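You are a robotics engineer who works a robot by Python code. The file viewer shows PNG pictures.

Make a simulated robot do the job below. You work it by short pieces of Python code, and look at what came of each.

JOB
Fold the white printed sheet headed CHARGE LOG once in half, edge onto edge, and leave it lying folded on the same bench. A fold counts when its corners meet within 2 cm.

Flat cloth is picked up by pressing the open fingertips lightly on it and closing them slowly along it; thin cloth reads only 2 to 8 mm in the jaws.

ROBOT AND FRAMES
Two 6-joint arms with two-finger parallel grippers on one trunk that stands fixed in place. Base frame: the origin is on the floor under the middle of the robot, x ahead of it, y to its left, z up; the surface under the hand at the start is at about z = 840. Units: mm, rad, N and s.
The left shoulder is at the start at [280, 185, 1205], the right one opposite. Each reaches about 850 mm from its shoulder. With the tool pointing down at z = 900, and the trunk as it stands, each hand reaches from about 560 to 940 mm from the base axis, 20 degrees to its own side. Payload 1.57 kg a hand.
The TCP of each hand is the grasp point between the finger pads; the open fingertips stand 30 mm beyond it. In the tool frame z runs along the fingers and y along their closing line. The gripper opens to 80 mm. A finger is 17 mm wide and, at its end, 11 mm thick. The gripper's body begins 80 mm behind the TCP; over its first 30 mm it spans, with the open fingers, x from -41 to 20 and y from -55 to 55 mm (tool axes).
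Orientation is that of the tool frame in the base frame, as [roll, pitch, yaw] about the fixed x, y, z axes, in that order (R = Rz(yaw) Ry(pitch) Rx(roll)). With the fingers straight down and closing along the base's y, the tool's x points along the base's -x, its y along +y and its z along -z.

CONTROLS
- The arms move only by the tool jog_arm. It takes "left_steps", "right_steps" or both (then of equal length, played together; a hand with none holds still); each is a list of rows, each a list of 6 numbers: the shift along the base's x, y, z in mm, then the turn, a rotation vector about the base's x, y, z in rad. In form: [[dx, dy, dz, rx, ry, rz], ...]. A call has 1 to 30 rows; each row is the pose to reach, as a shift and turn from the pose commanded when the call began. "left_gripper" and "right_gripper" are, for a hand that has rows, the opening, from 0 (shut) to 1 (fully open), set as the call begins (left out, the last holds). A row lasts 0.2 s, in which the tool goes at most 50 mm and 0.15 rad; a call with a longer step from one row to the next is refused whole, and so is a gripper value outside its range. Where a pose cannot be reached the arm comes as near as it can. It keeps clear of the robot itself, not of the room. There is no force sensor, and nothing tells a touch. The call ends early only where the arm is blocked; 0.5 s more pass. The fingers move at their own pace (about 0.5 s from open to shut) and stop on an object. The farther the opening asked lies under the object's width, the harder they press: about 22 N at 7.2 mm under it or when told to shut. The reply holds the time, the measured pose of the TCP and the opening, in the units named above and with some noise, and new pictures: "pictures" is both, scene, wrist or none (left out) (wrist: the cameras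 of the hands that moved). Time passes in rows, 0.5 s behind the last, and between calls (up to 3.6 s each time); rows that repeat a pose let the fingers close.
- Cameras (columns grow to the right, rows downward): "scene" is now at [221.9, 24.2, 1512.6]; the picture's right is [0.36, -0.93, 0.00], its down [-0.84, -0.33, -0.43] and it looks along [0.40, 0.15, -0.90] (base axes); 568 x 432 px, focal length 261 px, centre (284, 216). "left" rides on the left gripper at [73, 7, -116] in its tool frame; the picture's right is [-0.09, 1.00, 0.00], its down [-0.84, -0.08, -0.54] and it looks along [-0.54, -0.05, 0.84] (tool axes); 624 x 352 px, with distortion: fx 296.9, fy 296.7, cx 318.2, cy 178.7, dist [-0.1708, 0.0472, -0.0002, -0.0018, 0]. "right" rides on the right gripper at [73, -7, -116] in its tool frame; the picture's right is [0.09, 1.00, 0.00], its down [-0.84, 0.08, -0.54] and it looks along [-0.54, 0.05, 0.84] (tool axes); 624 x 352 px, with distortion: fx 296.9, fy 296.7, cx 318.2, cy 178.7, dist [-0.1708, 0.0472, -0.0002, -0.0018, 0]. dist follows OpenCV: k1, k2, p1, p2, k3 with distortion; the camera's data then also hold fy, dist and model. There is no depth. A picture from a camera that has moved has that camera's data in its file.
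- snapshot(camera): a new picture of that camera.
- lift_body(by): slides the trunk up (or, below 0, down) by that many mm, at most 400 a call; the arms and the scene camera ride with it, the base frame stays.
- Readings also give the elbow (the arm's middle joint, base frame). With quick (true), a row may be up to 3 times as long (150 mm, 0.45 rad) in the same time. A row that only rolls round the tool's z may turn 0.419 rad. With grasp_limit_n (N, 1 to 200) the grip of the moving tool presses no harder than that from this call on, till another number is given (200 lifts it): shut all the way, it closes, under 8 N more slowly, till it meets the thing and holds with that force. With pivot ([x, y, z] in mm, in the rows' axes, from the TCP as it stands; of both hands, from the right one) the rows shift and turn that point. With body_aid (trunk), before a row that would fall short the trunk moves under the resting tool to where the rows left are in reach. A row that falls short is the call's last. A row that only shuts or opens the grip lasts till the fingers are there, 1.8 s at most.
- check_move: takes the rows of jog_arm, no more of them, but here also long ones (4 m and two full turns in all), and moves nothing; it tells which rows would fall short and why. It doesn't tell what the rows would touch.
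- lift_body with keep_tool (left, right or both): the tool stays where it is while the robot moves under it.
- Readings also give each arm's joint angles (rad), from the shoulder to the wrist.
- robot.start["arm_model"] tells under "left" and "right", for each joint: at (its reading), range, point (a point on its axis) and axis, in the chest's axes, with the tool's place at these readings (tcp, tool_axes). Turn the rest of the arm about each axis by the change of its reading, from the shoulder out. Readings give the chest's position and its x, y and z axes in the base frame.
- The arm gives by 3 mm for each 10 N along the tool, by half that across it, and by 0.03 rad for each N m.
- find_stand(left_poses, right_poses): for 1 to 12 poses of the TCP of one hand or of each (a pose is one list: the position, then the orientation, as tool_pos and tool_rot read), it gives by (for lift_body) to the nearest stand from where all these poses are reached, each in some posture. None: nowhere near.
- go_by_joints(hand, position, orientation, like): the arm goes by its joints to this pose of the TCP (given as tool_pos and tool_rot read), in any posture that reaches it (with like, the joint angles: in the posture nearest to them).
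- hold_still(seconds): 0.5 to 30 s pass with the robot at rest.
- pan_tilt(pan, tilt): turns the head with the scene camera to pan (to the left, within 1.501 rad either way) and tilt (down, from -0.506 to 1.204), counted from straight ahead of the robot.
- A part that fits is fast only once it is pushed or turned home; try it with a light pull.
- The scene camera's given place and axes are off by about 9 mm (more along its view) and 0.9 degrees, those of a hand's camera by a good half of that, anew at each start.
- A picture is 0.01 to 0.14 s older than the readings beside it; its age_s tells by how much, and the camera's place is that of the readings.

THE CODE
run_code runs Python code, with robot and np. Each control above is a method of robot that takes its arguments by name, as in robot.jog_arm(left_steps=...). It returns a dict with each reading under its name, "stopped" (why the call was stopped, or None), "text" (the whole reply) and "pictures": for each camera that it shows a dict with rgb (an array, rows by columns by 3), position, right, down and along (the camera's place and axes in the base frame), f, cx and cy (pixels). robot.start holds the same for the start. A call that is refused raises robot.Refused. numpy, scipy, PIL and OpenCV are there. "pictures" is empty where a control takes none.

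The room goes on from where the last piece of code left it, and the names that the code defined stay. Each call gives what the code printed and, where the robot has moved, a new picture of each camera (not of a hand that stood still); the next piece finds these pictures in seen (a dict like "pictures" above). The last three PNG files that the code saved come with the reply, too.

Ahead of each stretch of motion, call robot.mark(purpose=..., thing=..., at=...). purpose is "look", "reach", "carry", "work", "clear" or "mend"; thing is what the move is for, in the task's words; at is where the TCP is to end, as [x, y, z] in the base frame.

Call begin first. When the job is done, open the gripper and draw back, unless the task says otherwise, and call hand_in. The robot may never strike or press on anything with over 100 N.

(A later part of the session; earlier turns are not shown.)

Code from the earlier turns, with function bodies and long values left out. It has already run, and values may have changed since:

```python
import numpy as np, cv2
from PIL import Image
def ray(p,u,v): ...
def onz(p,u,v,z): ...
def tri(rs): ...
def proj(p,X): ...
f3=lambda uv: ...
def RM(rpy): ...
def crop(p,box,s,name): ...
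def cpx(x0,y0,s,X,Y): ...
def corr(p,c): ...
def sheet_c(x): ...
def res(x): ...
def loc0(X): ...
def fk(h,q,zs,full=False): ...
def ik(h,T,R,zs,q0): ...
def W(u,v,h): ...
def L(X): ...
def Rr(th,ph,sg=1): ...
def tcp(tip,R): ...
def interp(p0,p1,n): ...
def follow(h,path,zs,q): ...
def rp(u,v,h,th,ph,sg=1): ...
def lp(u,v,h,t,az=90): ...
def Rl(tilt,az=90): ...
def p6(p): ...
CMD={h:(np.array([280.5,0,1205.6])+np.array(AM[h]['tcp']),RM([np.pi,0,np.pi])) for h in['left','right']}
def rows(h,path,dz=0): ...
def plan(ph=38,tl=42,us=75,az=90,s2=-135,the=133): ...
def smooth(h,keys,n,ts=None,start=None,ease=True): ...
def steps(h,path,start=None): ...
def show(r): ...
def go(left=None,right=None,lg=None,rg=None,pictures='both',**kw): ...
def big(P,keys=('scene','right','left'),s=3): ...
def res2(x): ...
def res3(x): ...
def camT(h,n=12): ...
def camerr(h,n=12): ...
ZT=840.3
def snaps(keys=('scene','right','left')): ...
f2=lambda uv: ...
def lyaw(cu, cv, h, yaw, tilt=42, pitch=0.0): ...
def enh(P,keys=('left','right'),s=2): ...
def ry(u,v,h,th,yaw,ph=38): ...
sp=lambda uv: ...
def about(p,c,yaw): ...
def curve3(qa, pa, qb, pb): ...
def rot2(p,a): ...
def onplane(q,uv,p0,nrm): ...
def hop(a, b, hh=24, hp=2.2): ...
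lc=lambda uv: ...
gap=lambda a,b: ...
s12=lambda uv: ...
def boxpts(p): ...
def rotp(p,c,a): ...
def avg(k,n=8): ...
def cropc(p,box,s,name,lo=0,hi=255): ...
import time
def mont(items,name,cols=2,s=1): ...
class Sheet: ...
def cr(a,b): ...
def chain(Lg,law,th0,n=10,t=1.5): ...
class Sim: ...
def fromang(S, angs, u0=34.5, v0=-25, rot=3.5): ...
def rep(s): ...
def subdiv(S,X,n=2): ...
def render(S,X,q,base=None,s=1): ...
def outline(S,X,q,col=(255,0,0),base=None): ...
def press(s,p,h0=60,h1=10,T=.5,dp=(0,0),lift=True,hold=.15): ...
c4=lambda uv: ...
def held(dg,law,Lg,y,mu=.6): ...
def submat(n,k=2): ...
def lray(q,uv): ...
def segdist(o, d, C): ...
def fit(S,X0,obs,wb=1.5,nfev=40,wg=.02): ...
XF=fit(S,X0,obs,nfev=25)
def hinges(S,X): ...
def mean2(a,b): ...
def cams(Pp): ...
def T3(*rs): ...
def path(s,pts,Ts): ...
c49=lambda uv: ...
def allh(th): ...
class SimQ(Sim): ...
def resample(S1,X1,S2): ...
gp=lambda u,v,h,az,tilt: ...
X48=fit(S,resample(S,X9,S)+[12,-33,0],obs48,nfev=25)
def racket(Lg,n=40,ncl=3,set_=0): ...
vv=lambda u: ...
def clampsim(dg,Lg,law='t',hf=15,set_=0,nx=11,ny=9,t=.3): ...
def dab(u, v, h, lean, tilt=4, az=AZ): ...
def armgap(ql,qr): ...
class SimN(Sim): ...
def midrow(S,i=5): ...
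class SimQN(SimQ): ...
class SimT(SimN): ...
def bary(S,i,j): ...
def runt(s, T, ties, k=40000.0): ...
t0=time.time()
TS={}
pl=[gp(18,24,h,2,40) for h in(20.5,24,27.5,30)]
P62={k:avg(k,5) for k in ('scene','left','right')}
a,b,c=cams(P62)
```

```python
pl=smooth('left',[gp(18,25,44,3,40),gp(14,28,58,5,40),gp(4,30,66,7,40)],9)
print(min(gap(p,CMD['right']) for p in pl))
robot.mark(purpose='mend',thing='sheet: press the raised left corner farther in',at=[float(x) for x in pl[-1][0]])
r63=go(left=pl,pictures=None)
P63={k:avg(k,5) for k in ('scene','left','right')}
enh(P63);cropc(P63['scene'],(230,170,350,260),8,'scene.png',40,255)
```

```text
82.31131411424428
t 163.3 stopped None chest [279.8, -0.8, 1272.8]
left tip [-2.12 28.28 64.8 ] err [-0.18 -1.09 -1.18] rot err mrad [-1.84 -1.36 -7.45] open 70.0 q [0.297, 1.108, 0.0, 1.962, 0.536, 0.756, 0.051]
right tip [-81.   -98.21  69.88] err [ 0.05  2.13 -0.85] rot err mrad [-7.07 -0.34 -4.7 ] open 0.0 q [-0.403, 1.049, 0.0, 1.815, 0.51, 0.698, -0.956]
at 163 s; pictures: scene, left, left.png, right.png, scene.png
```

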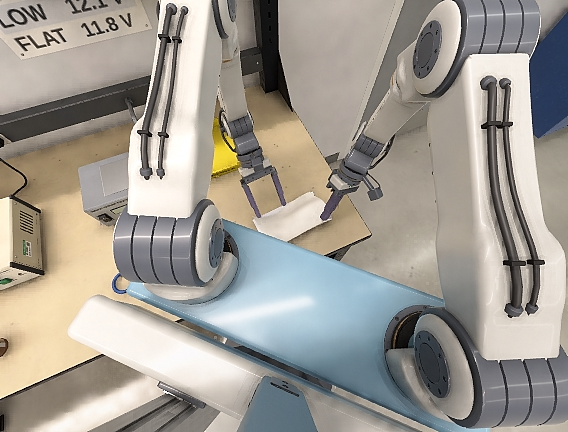

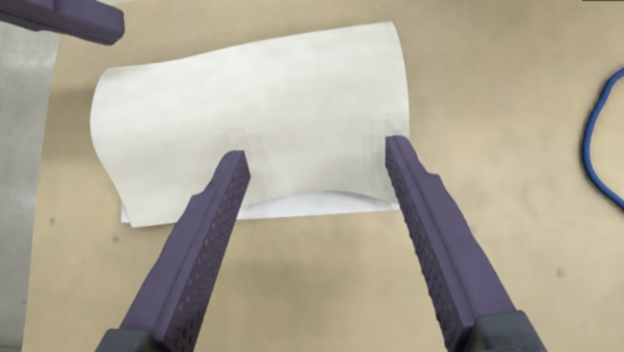

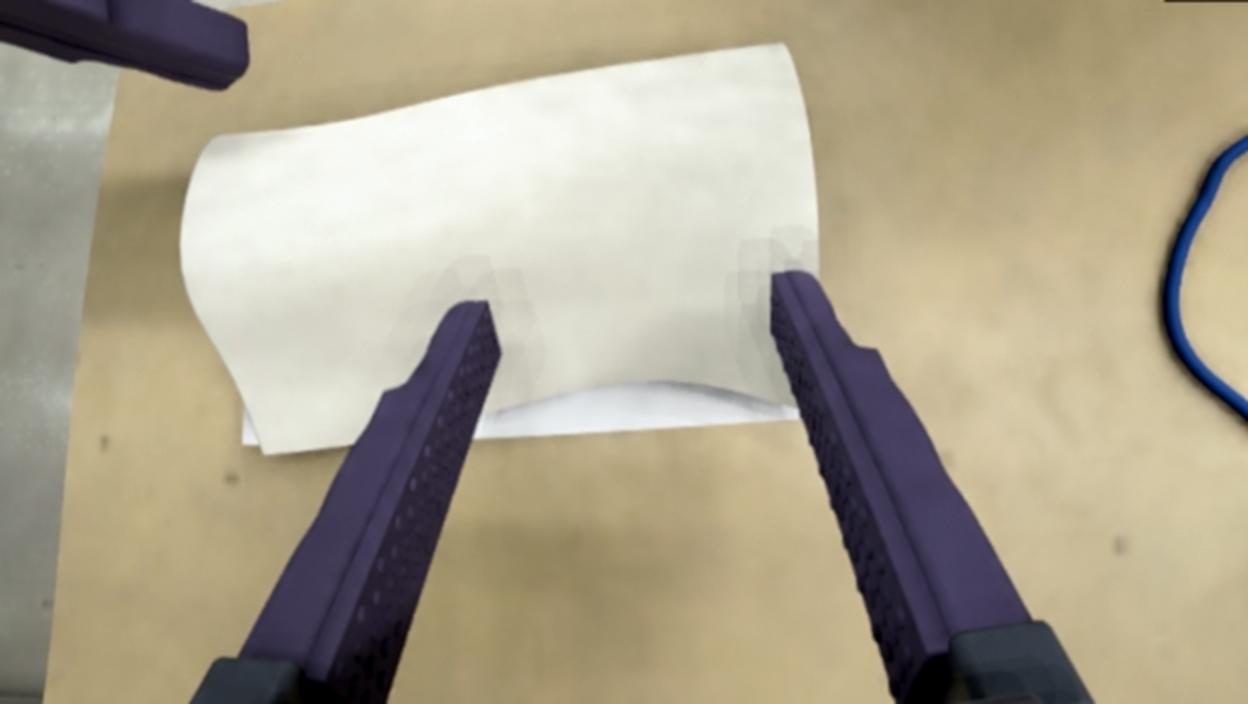

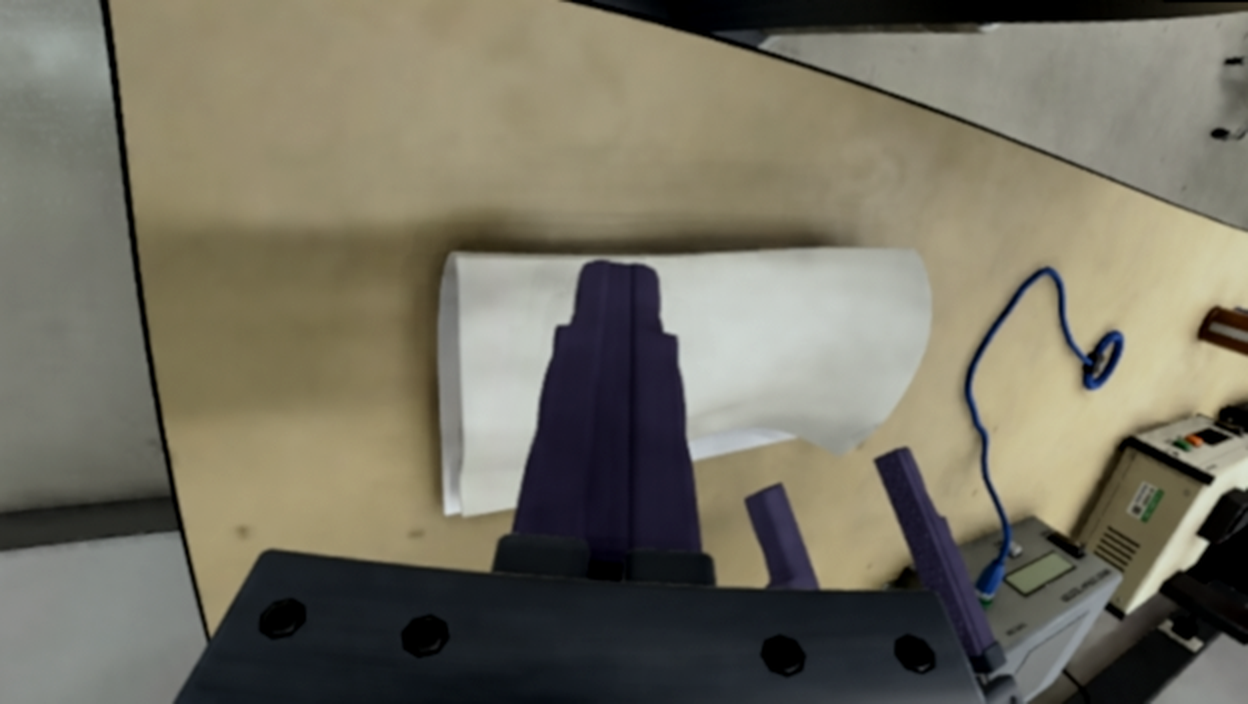

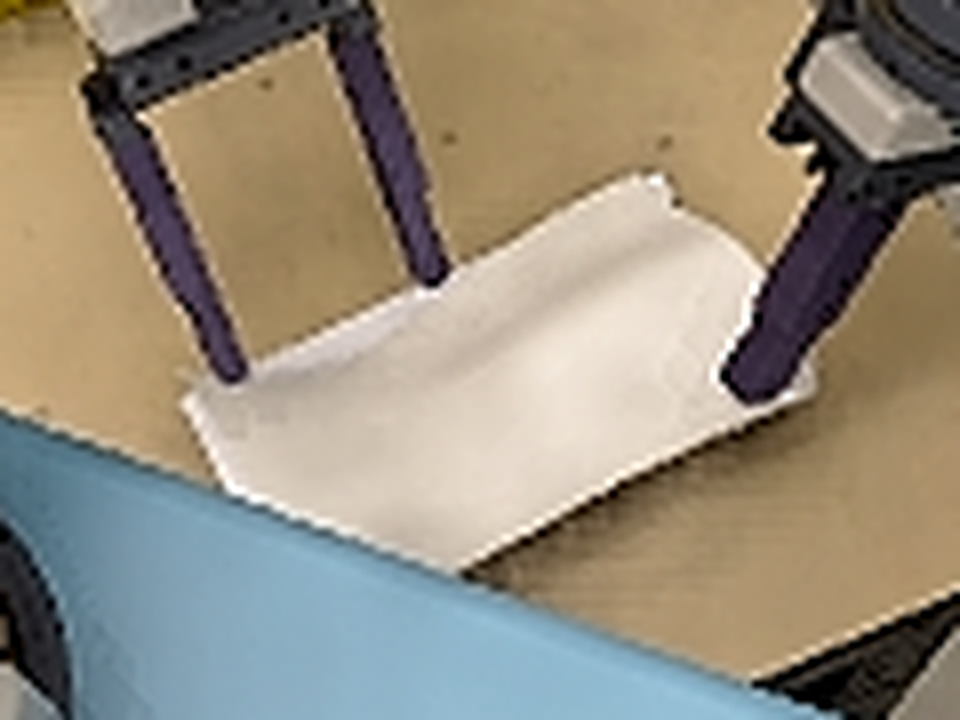

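```python
r=robot.hold_still(seconds=2.0)
P64={k:avg(k,8) for k in ('scene','left','right')}
print({k:round(np.abs(cv2.GaussianBlur(P64[k]['rgb'].astype(float)-P63[k]['rgb'],(0,0),1)).max()) for k in P64})
a,b,c=cams(P64)
print('C',T3((a,f2((264,455))),(b,f2((464,517)))),'B',T3((a,f2((243,444))),(b,f2((445,515)))))
print('D',T3((b,f2((841,454))),(c,sp((186,372)))))
obs64=[(a,f2,1,dict(C=[(264,455)],B=[(243,444)],farT=[(340,446),(490,414),(540,400),(600,387),(650,381),(700,385),(750,396),(790,407)],farB=[(480,439),(600,432),(790,420)],
   rightT=[(245,405),(215,345),(188,290),(181,245),(188,190),(203,150),(220,135)],leftT=[(817,260),(816,180),(806,110),(793,58),(783,43)],fold=[(270,131),(350,119),(450,96),(550,75),(650,60),(740,47)])),
  (b,f2,1,dict(C=[(464,517)],B=[(445,515)],D=[(841,454)],rightT=[(458,280),(460,350),(463,420),(464,460)],rightB=[(443,270),(439,330),(441,420)],leftT=[(926,272),(932,310),(922,355),(900,395),(878,427)],
   farT=[(516,510),(695,440),(725,431),(760,428),(790,433),(815,443)],farB=[(697,461),(750,449),(795,439)],fold=[(500,253),(570,255),(680,254),(780,249),(880,248)])),
  (c,sp,.4,dict(fold=[(790,402),(700,445),(600,495),(470,567)]))]
S=Sheet(diag='b');X64=fit(S,X48.copy(),obs64,nfev=25)
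for j in range(9): print(j,np.round(X64.reshape(11,9,3)[:,j]).astype(int).tolist())
mont([('L',outline(S,X64,a)),('R',outline(S,X64,b))],'m1.png')
cropc(P64['right'],(330,110,480,240),8,'m2.png',70,235)
```

```text
{'scene': 45, 'left': 46, 'right': 14}
C (array([  45.7, -120. ,    6.1]), [0.2, 0.2]) B (array([  42. , -128.8,    8. ]), [0.2, 0.2])
D (array([20.4, 82.2, 26.4]), [1.1, 1.1])
cost 60.9 img rms 0.71
0 [[23, 86, 2], [-5, 83, 3], [-33, 81, 4], [-60, 78, 8], [-87, 75, 16], [-106, 71, 36], [-83, 75, 51], [-55, 78, 55], [-28, 79, 52], [-1, 79, 42], [21, 82, 26]]
1 [[25, 59, 1], [-2, 56, 2], [-30, 54, 3], [-58, 51, 6], [-85, 48, 14], [-102, 45, 35], [-81, 48, 53], [-54, 51, 59], [-32, 55, 42], [-9, 57, 27], [15, 60, 12]]
2 [[28, 32, 2], [0, 30, 2], [-28, 27, 2], [-56, 24, 4], [-83, 22, 11], [-97, 19, 34], [-78, 21, 54], [-50, 25, 59], [-32, 28, 38], [-11, 32, 20], [11, 35, 2]]
3 [[30, 5, 3], [3, 3, 2], [-25, 0, 2], [-53, -2, 3], [-80, -5, 9], [-93, -8, 34], [-74, -5, 54], [-47, -2, 58], [-26, 2, 39], [-7, 5, 20], [14, 8, 1]]
4 [[33, -22, 2], [5, -24, 1], [-23, -27, 1], [-51, -29, 1], [-78, -32, 7], [-89, -34, 33], [-70, -32, 53], [-43, -29, 57], [-19, -24, 42], [0, -21, 22], [21, -18, 4]]
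5 [[35, -48, 1], [7, -51, 0], [-20, -54, 0], [-48, -56, 0], [-75, -59, 6], [-86, -61, 32], [-66, -59, 52], [-39, -55, 55], [-13, -50, 44], [10, -45, 29], [32, -40, 13]]
6 [[38, -75, 2], [10, -78, 0], [-18, -80, 0], [-46, -83, 0], [-73, -86, 5], [-83, -87, 31], [-62, -86, 50], [-35, -82, 52], [-9, -77, 42], [15, -72, 27], [37, -67, 12]]
7 [[40, -102, 3], [12, -105, 0], [-15, -107, 0], [-43, -110, 0], [-71, -113, 5], [-82, -114, 31], [-59, -112, 46], [-31, -108, 48], [-5, -103, 38], [18, -98, 24], [42, -93, 10]]
8 [[42, -129, 7], [15, -132, 2], [-13, -133, 7], [-40, -137, 4], [-68, -140, 6], [-81, -140, 31], [-55, -138, 42], [-27, -135, 45], [-2, -130, 34], [20, -125, 17], [45, -120, 6]]
at 165 s; pictures: scene, m1.png, m2.png
```

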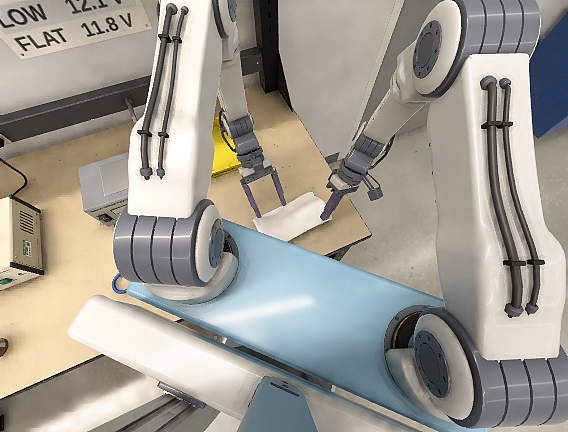

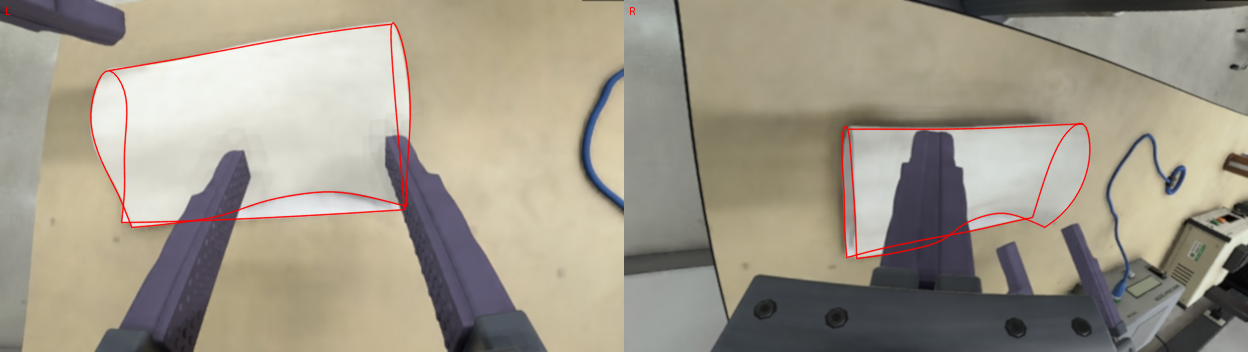

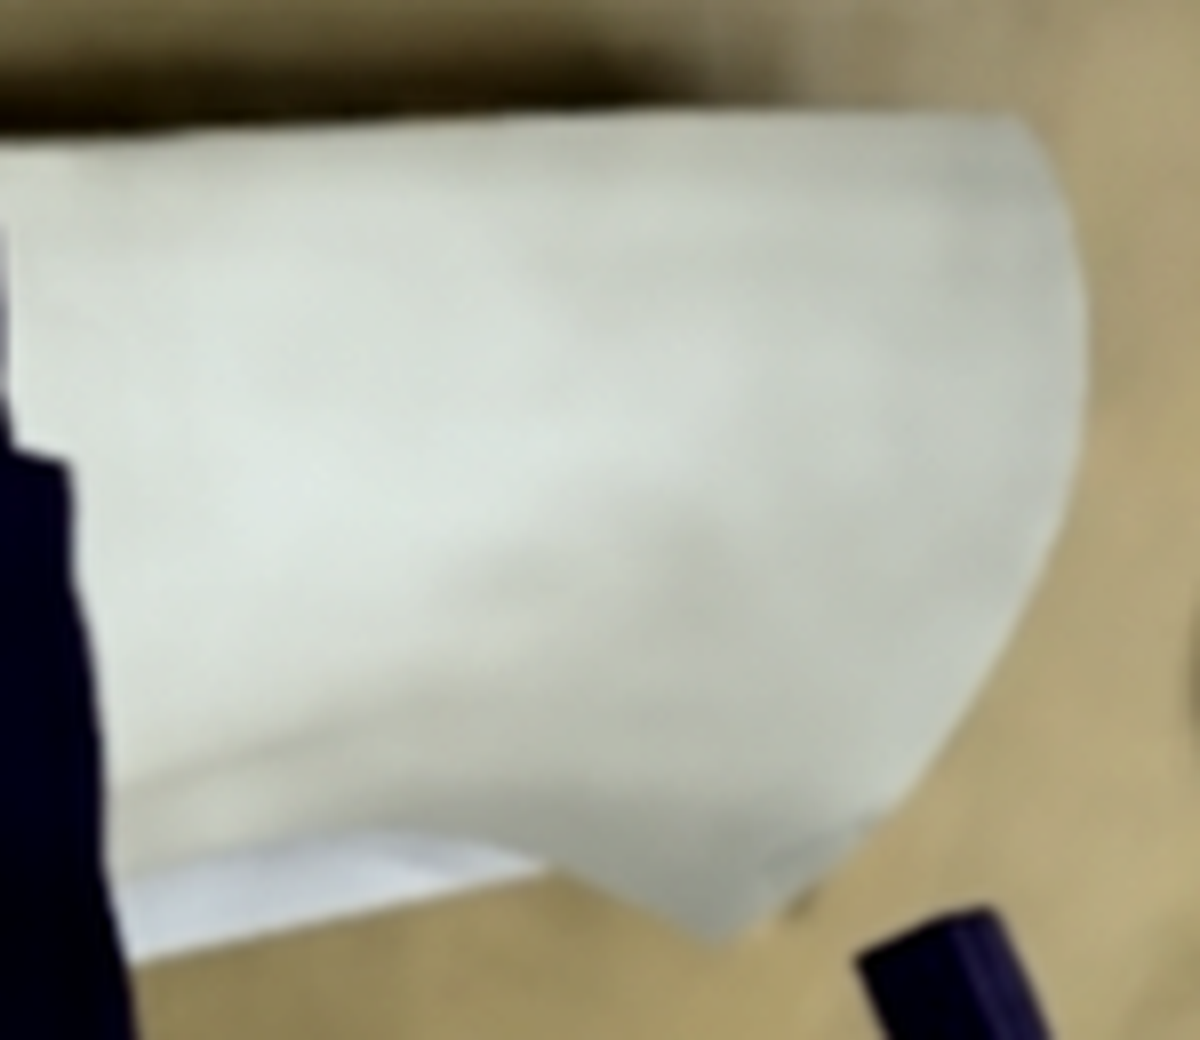

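```python
import inspect
P70={k:avg(k,8) for k in ('left','right','scene')}
enh(P70)
cropc(P70['scene'],(230,170,350,260),8,'scene.png')
```

```text
at 165 s; pictures: left.png, right.png, scene.png
```

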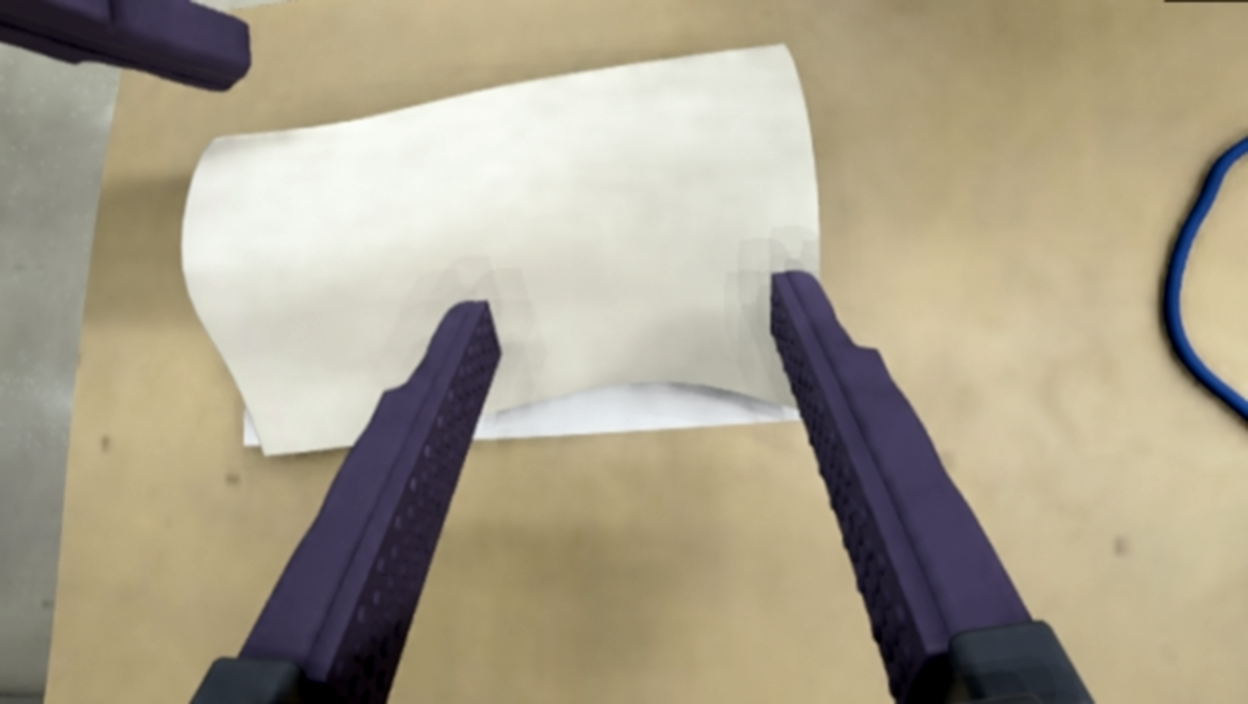

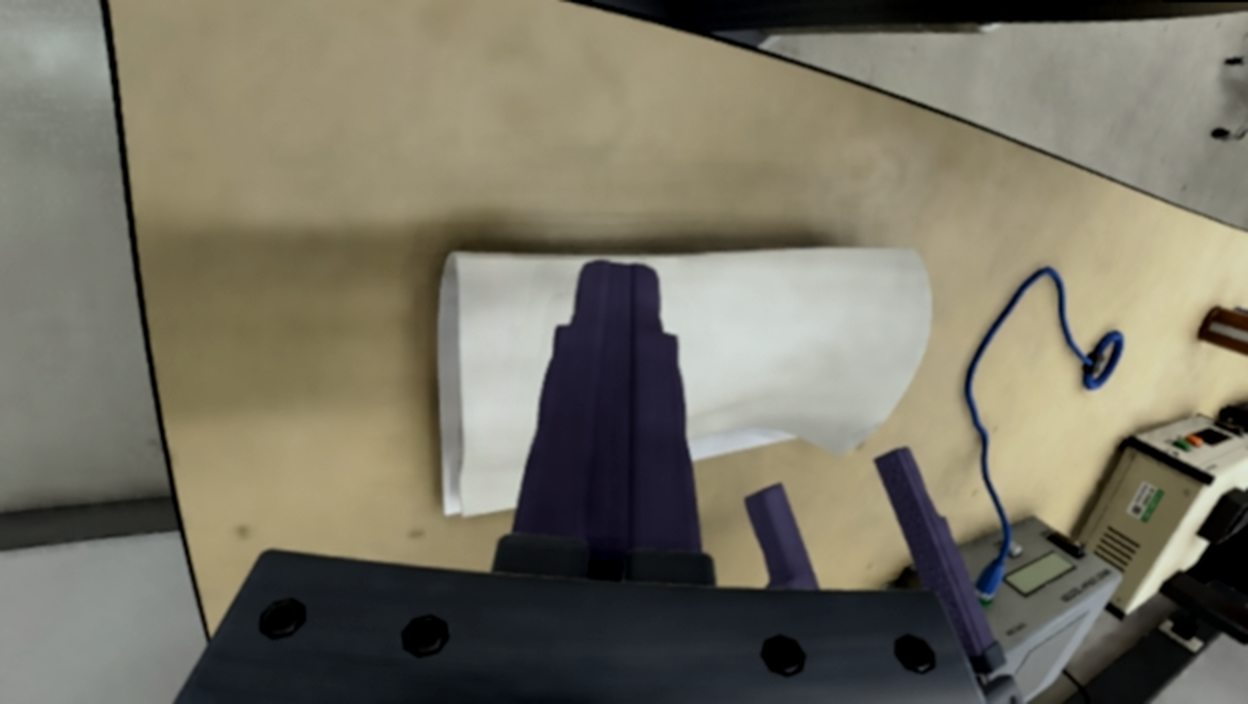

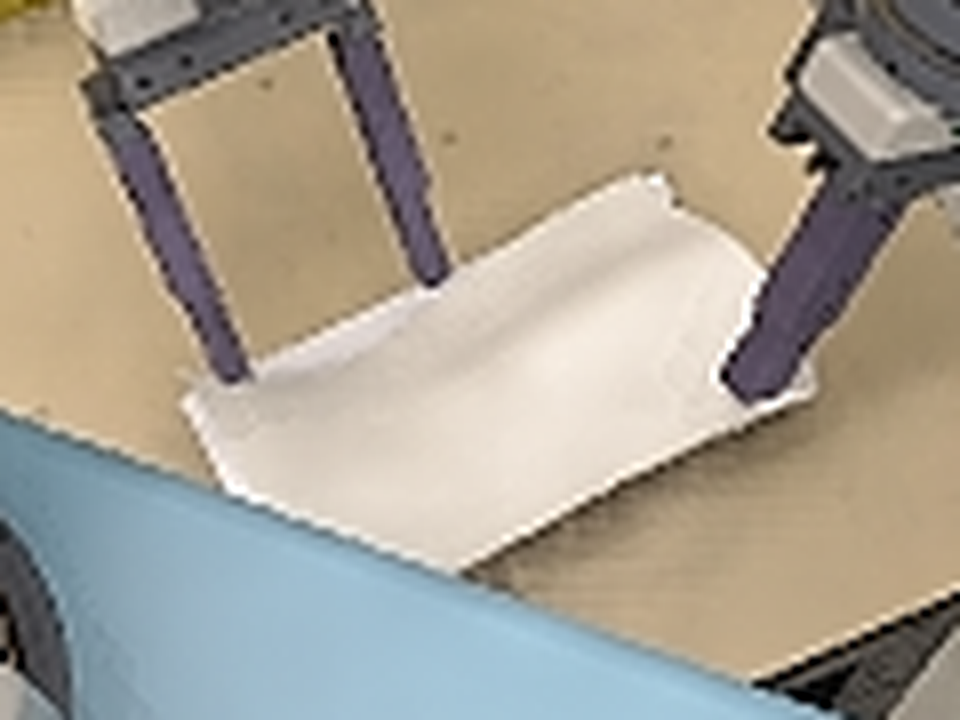

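```python
keys=[gp(-5,30,38,7,40),gp(-3.5,30,20,7,40),gp(-2,30,10,7,40)]
path=smooth('left',keys,9)
print(steps('left',path),min(gap(p,CMD['right']) for p in path))
robot.mark(purpose='work',thing='left corner of the folded CHARGE LOG sheet',at=[float(x) for x in gp(-1.5,30,4.4,7,40)[0]])
r=go(left=path,pictures=None)
P71={k:avg(k,6) for k in ('left','right','scene')}
enh(P71)
cropc(P71['scene'],(230,170,350,260),8,'scene.png')
```

```text
(np.float64(7.796855732950895), 1.287213585458695e-16) 81.036653024068
t 167.5 stopped None chest [279.8, -0.7, 1272.8]
left tip [-7.63 28.69  9.74] err [ 0.35 -0.62 -0.28] rot err mrad [-2.83  0.54 -5.8 ] open 70.0 q [0.291, 1.272, 0.0, 1.869, 0.583, 0.698, -0.005]
right tip [-80.93 -98.28  69.88] err [ 0.13  2.06 -0.85] rot err mrad [-7.07 -0.34 -4.7 ] open 0.0 q [-0.403, 1.049, 0.0, 1.815, 0.51, 0.698, -0.956]
at 168 s; pictures: scene, left, left.png, right.png, scene.png
```

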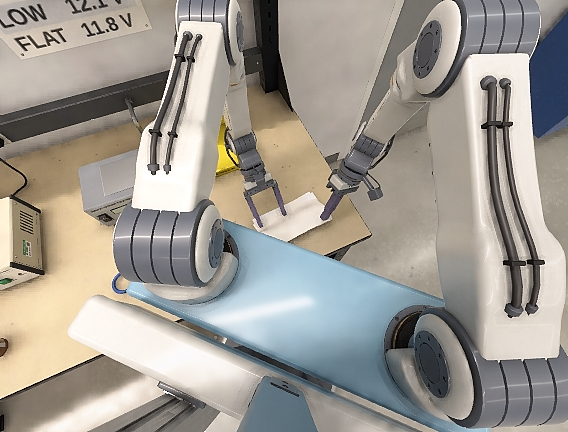

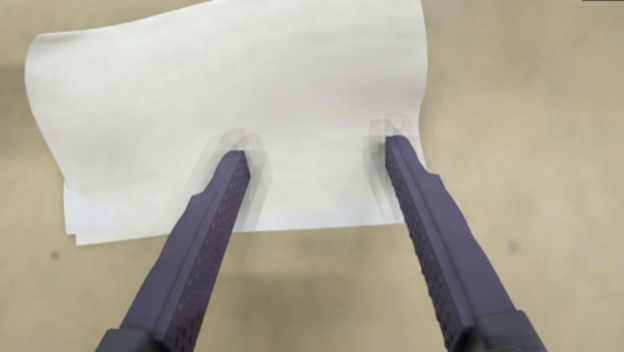

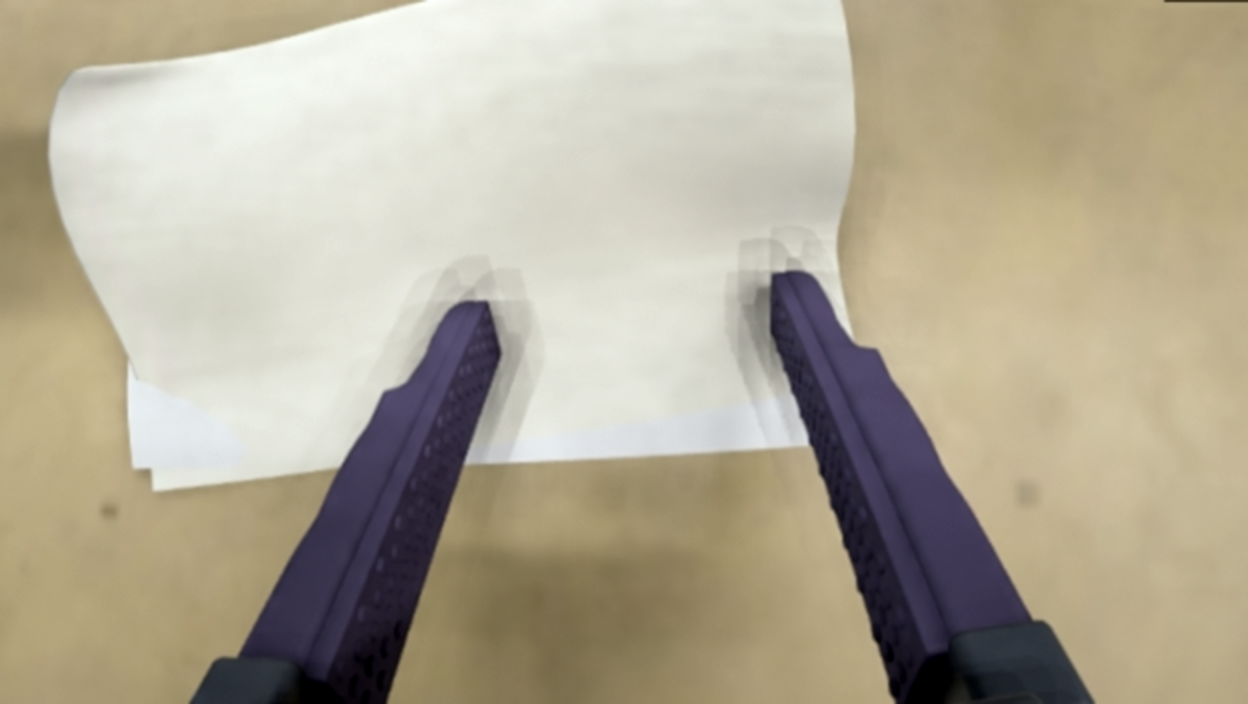

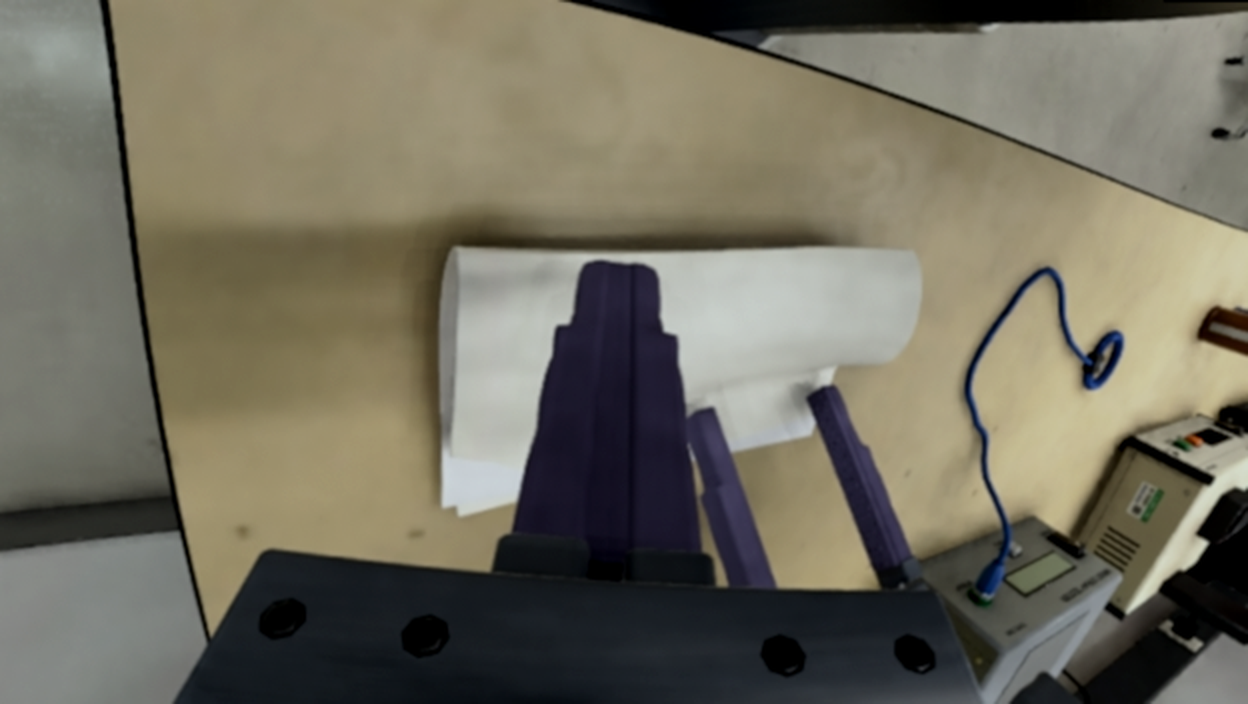

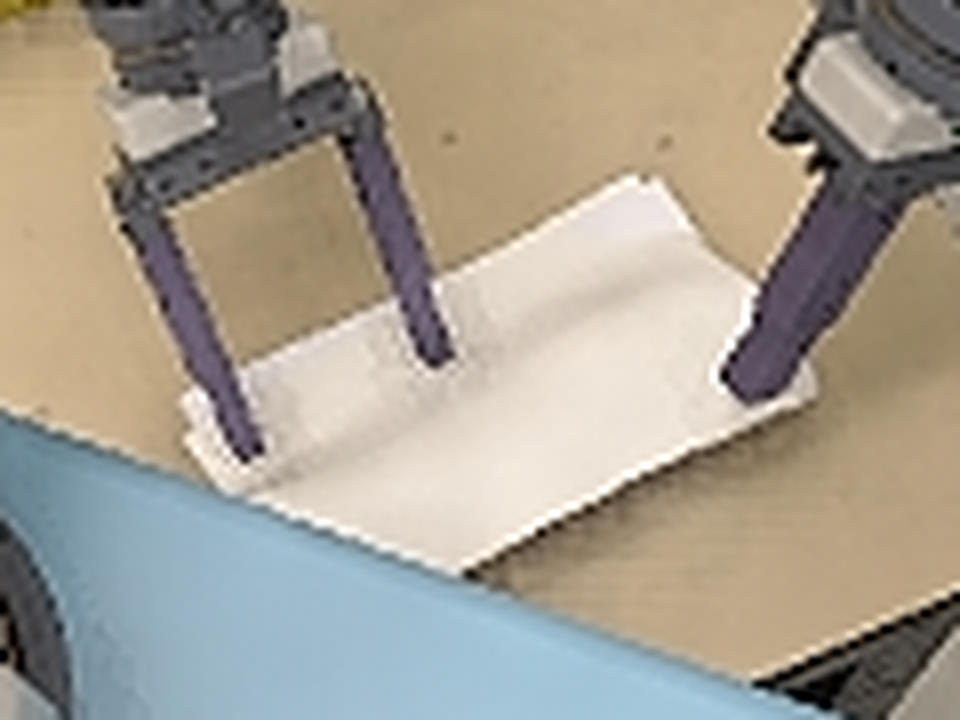

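```python
qL,qR,qS=cams(P71)
cropc(P71['left'],(330,110,470,250),7,'a.png',150,255)
cropc(P71['right'],(330,165,450,245),8,'b.png',110,230)
cropc(P71['left'],(30,150,200,260),6,'c.png',170,250)
for nm,uv in [('B',(133,467)),('C',(153,490)),('top@490',(500,440)),('top@640',(640,424)),('top@755',(755,404)),('bot@470',(470,464)),('bot@805',(805,445))]:
    print(nm,[np.round(L(onz(qL,*f2(uv),ZT+h)),1) for h in (2,6)])
print('B',T3((qL,f2((133,467))),(qR,f2((442,506)))))
print('C',T3((qL,f2((153,490))),(qR,f2((460,516)))))
print('A right',np.round(L(onz(qR,*f2((813,433)),ZT+2)),1))
print('A scene',np.round(L(onz(qS,*sp((182,400)),ZT+2)),1),'D scene',np.round(L(onz(qS,*sp((184,438)),ZT+4)),1))
```

```text
B [array([  42.2, -127.8,    2. ]), array([  41.7, -123.4,    6. ])]
C [array([  48.7, -119. ,    2. ]), array([  48. , -114.9,    6. ])]
top@490 [array([26.1, -5. ,  2. ]), array([25.9, -3.8,  6. ])]
top@640 [array([20.2, 32.8,  2. ]), array([20.2, 33.1,  6. ])]
top@755 [array([13.9, 63. ,  2. ]), array([14.1, 62.5,  6. ])]
bot@470 [array([ 33. , -13.2,   2. ]), array([ 32.7, -11.7,   6. ])]
bot@805 [array([24.3, 76.5,  2. ]), array([24.2, 75.6,  6. ])]
B (array([  42.4, -128.8,    1.2]), [0.1, 0.1])
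C (array([  49.1, -120.4,    0.9]), [0.2, 0.2])
A right [22.  83.1  2. ]
A scene [20.  86.3  2. ] D scene [ 3.6 91.   4. ]
at 168 s; pictures: a.png, b.png, c.png
```

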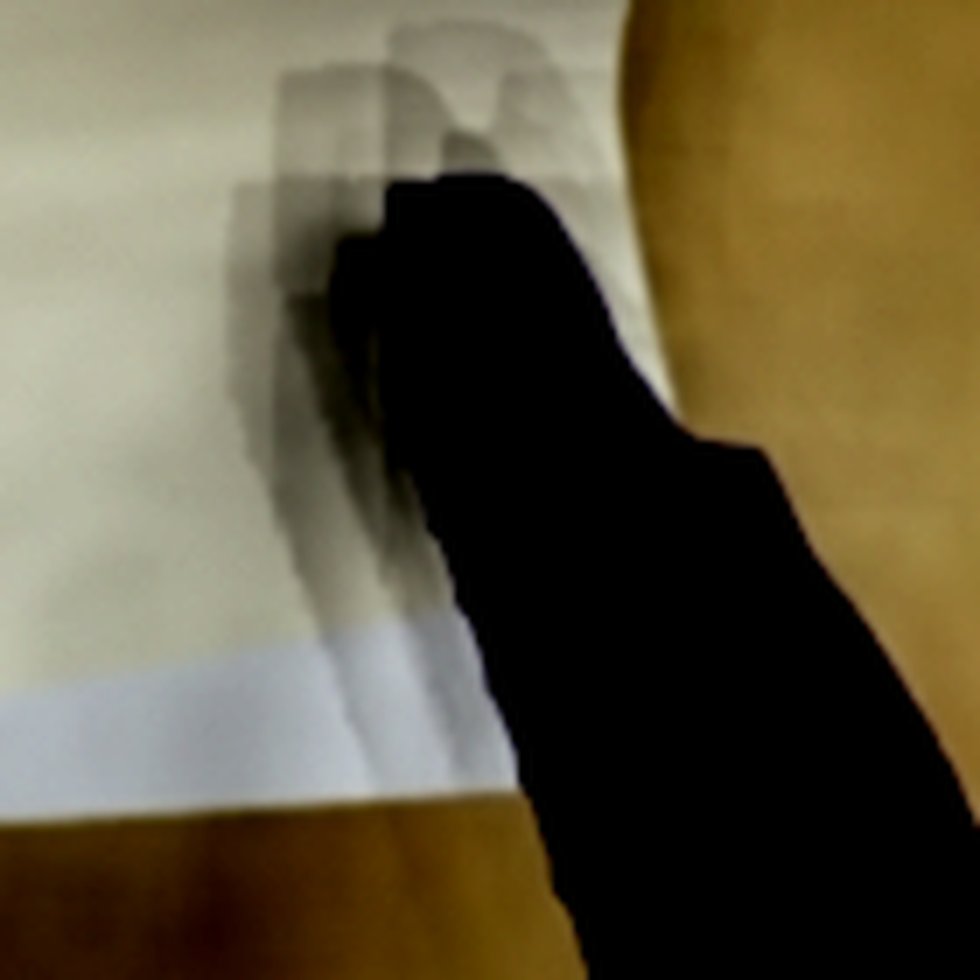

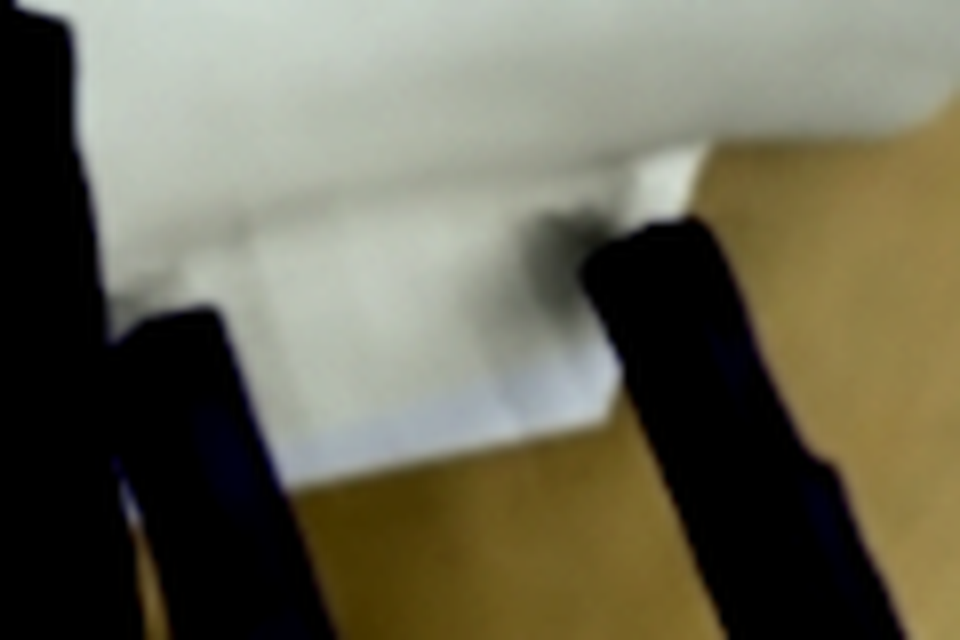

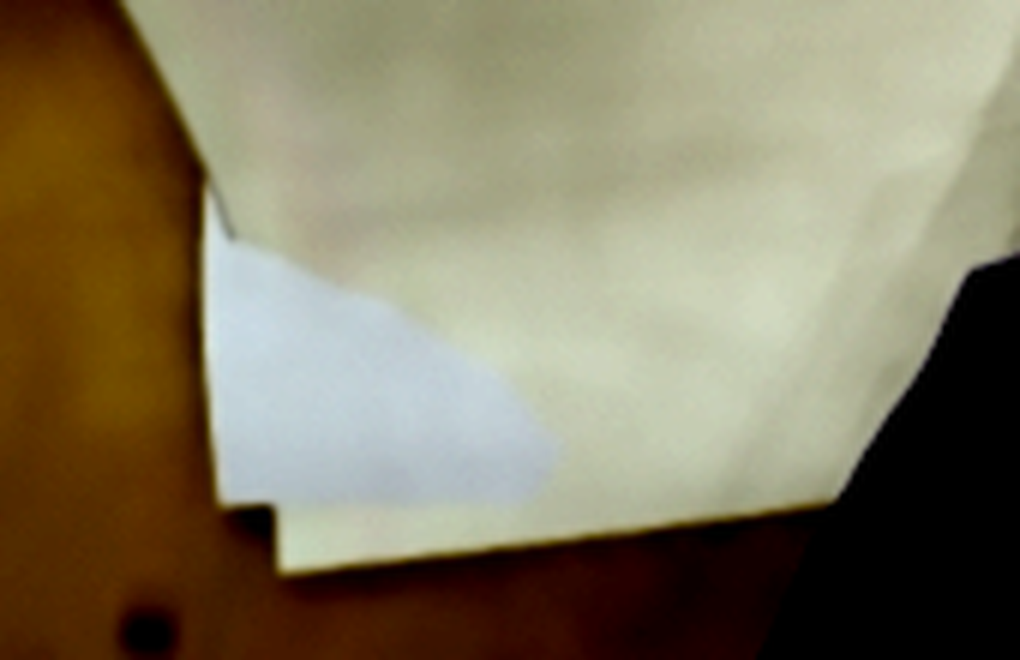

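```python
tgt=gp(11.5,25.5,9.0,1.6,40)
path=smooth('left',[gp(1,29,9.0,5.8,40),tgt],10)
print(steps('left',path),min(gap(p,CMD['right']) for p in path))
robot.mark(purpose='work',thing='top layer of the CHARGE LOG sheet, edge onto edge',at=[float(x) for x in tgt[0]])
r=go(left=path,pictures=None)
P72={k:avg(k,6) for k in ('left','right','scene')}
enh(P72)
cropc(P72['scene'],(230,170,350,260),8,'scene.png')
```

```text
(np.float64(1.8327445817838923), 0.011707309682735367) 96.25517328568259
t 170.0 stopped None chest [279.8, -0.8, 1272.8]
left tip [ 5.78 23.81  8.37] err [ 0.34 -1.45 -0.68] rot err mrad [-1.3   2.83  2.16] open 70.0 q [0.264, 1.29, 0.0, 1.777, 0.482, 0.764, 0.051]
right tip [-81.   -98.21  69.88] err [ 0.05  2.13 -0.85] rot err mrad [-7.07 -0.34 -4.7 ] open 0.0 q [-0.403, 1.049, 0.0, 1.815, 0.51, 0.698, -0.956]
at 170 s; pictures: scene, left, left.png, right.png, scene.png
```

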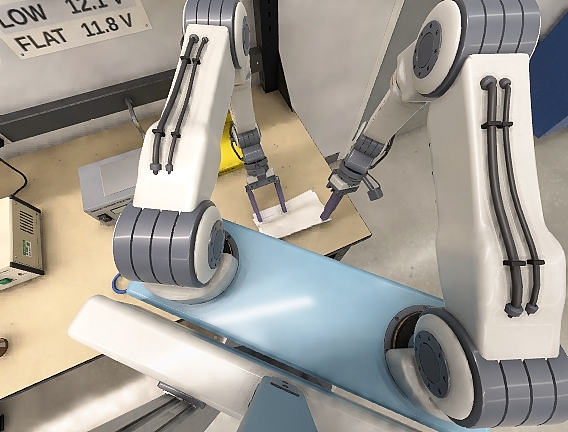

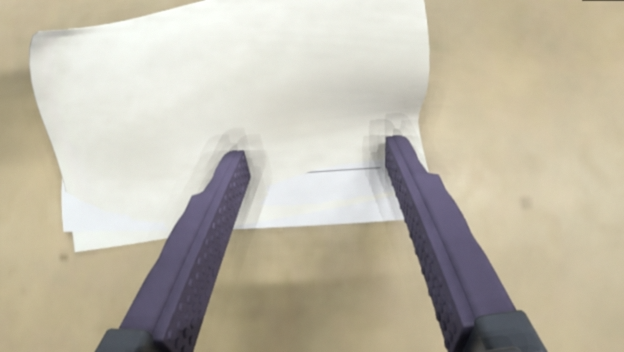

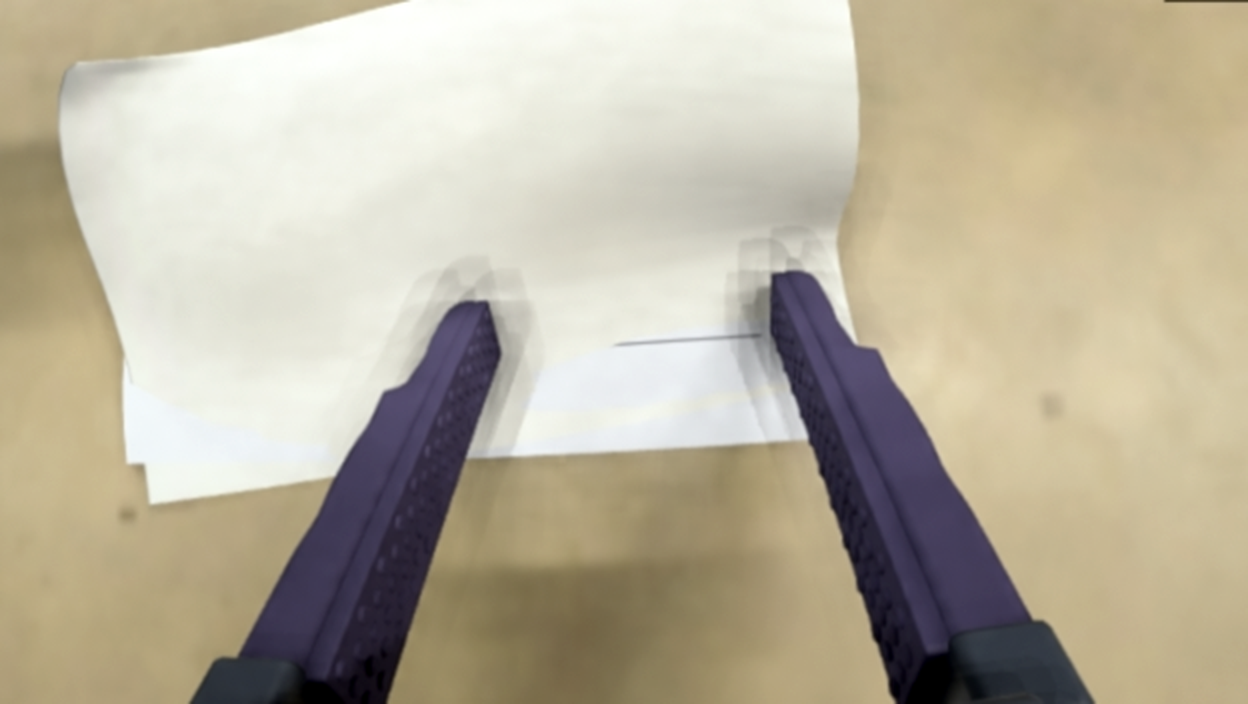

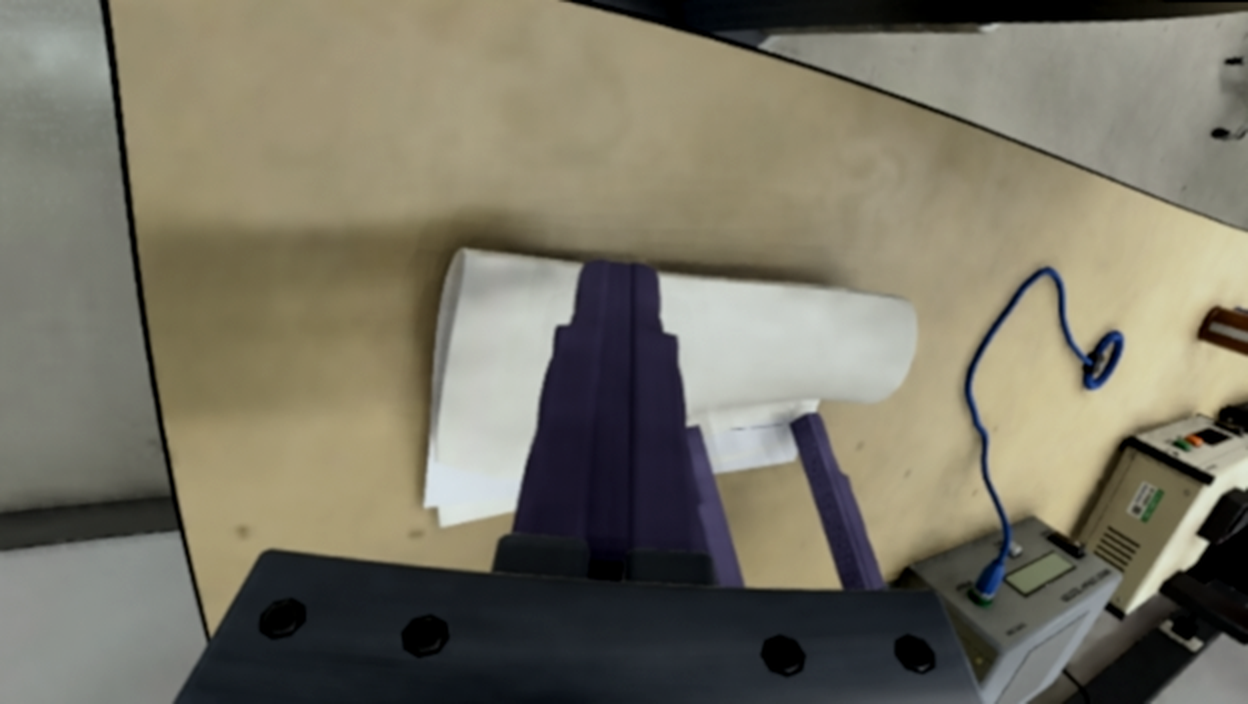

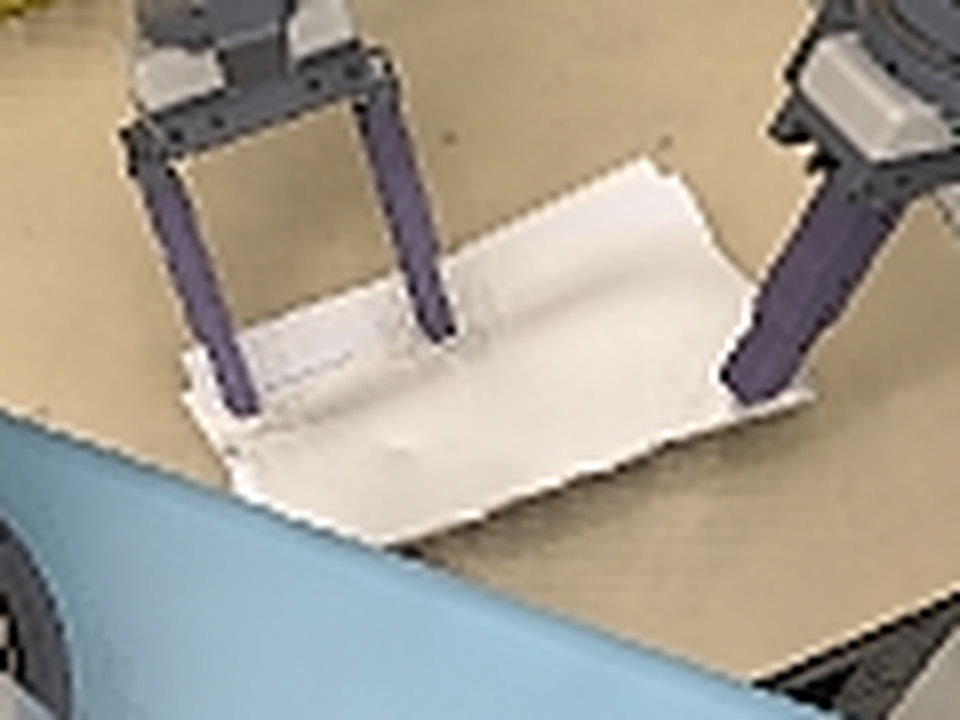

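```python
P72={k:avg(k,16) for k in ('left','right','scene')}
qL,qR,qS=cams(P72)
def chroma(p,box,s,name,g=8):
    a=p['rgb'].astype(float);d=cv2.GaussianBlur(a[...,2]-a[...,0],(0,0),0.6);d=np.clip(128+g*(d+3),0,255).astype(np.uint8)
    im=Image.fromarray(d).crop(box);im.resize((im.width*s,im.height*s),Image.LANCZOS).save(name)
chroma(P72['left'],(40,130,460,270),3,'a.png')
cropc(P72['right'],(330,180,430,250),10,'b.png',130,230)
cropc(P72['scene'],(245,205,275,240),28,'c.png',120,255)
print('B',T3((qL,f2((126,463))),(qR,f2((424,506)))))
print('C',T3((qL,f2((150,504))),(qR,f2((441,526)))))
for nm,uv in [('top@540',(540,438)),('top@640',(640,420)),('top@770',(770,395)),('bot@470',(470,458)),('bot@805',(805,440))]:
    print(nm,[np.round(L(onz(qL,*f2(uv),ZT+h)),1) for h in (1.5,)])
print('A right',np.round(L(onz(qR,*f2((797,460)),ZT+1.5)),1))
print('A scene',np.round(L(onz(qS,*sp((182,355)),ZT+2)),1),'D scene',np.round(L(onz(qS,*sp((183,400)),ZT+2)),1))
```

```text
B (array([  40.4, -136.8,    2.3]), [0.3, 0.3])
C (array([  53.3, -128.6,    1. ]), [0.4, 0.4])
top@540 [array([36.4, -1.9,  1.5])]
top@640 [array([32.9, 24.8,  1.5])]
top@770 [array([28.4, 58.9,  1.5])]
bot@470 [array([ 40.9, -21.4,   1.5])]
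bot@805 [array([40.6, 67.2,  1.5])]
A right [40.6 77.9  1.5]
A scene [38.4 80.   2. ] D scene [19.9 86.   2. ]
at 170 s; pictures: a.png, b.png, c.png
```

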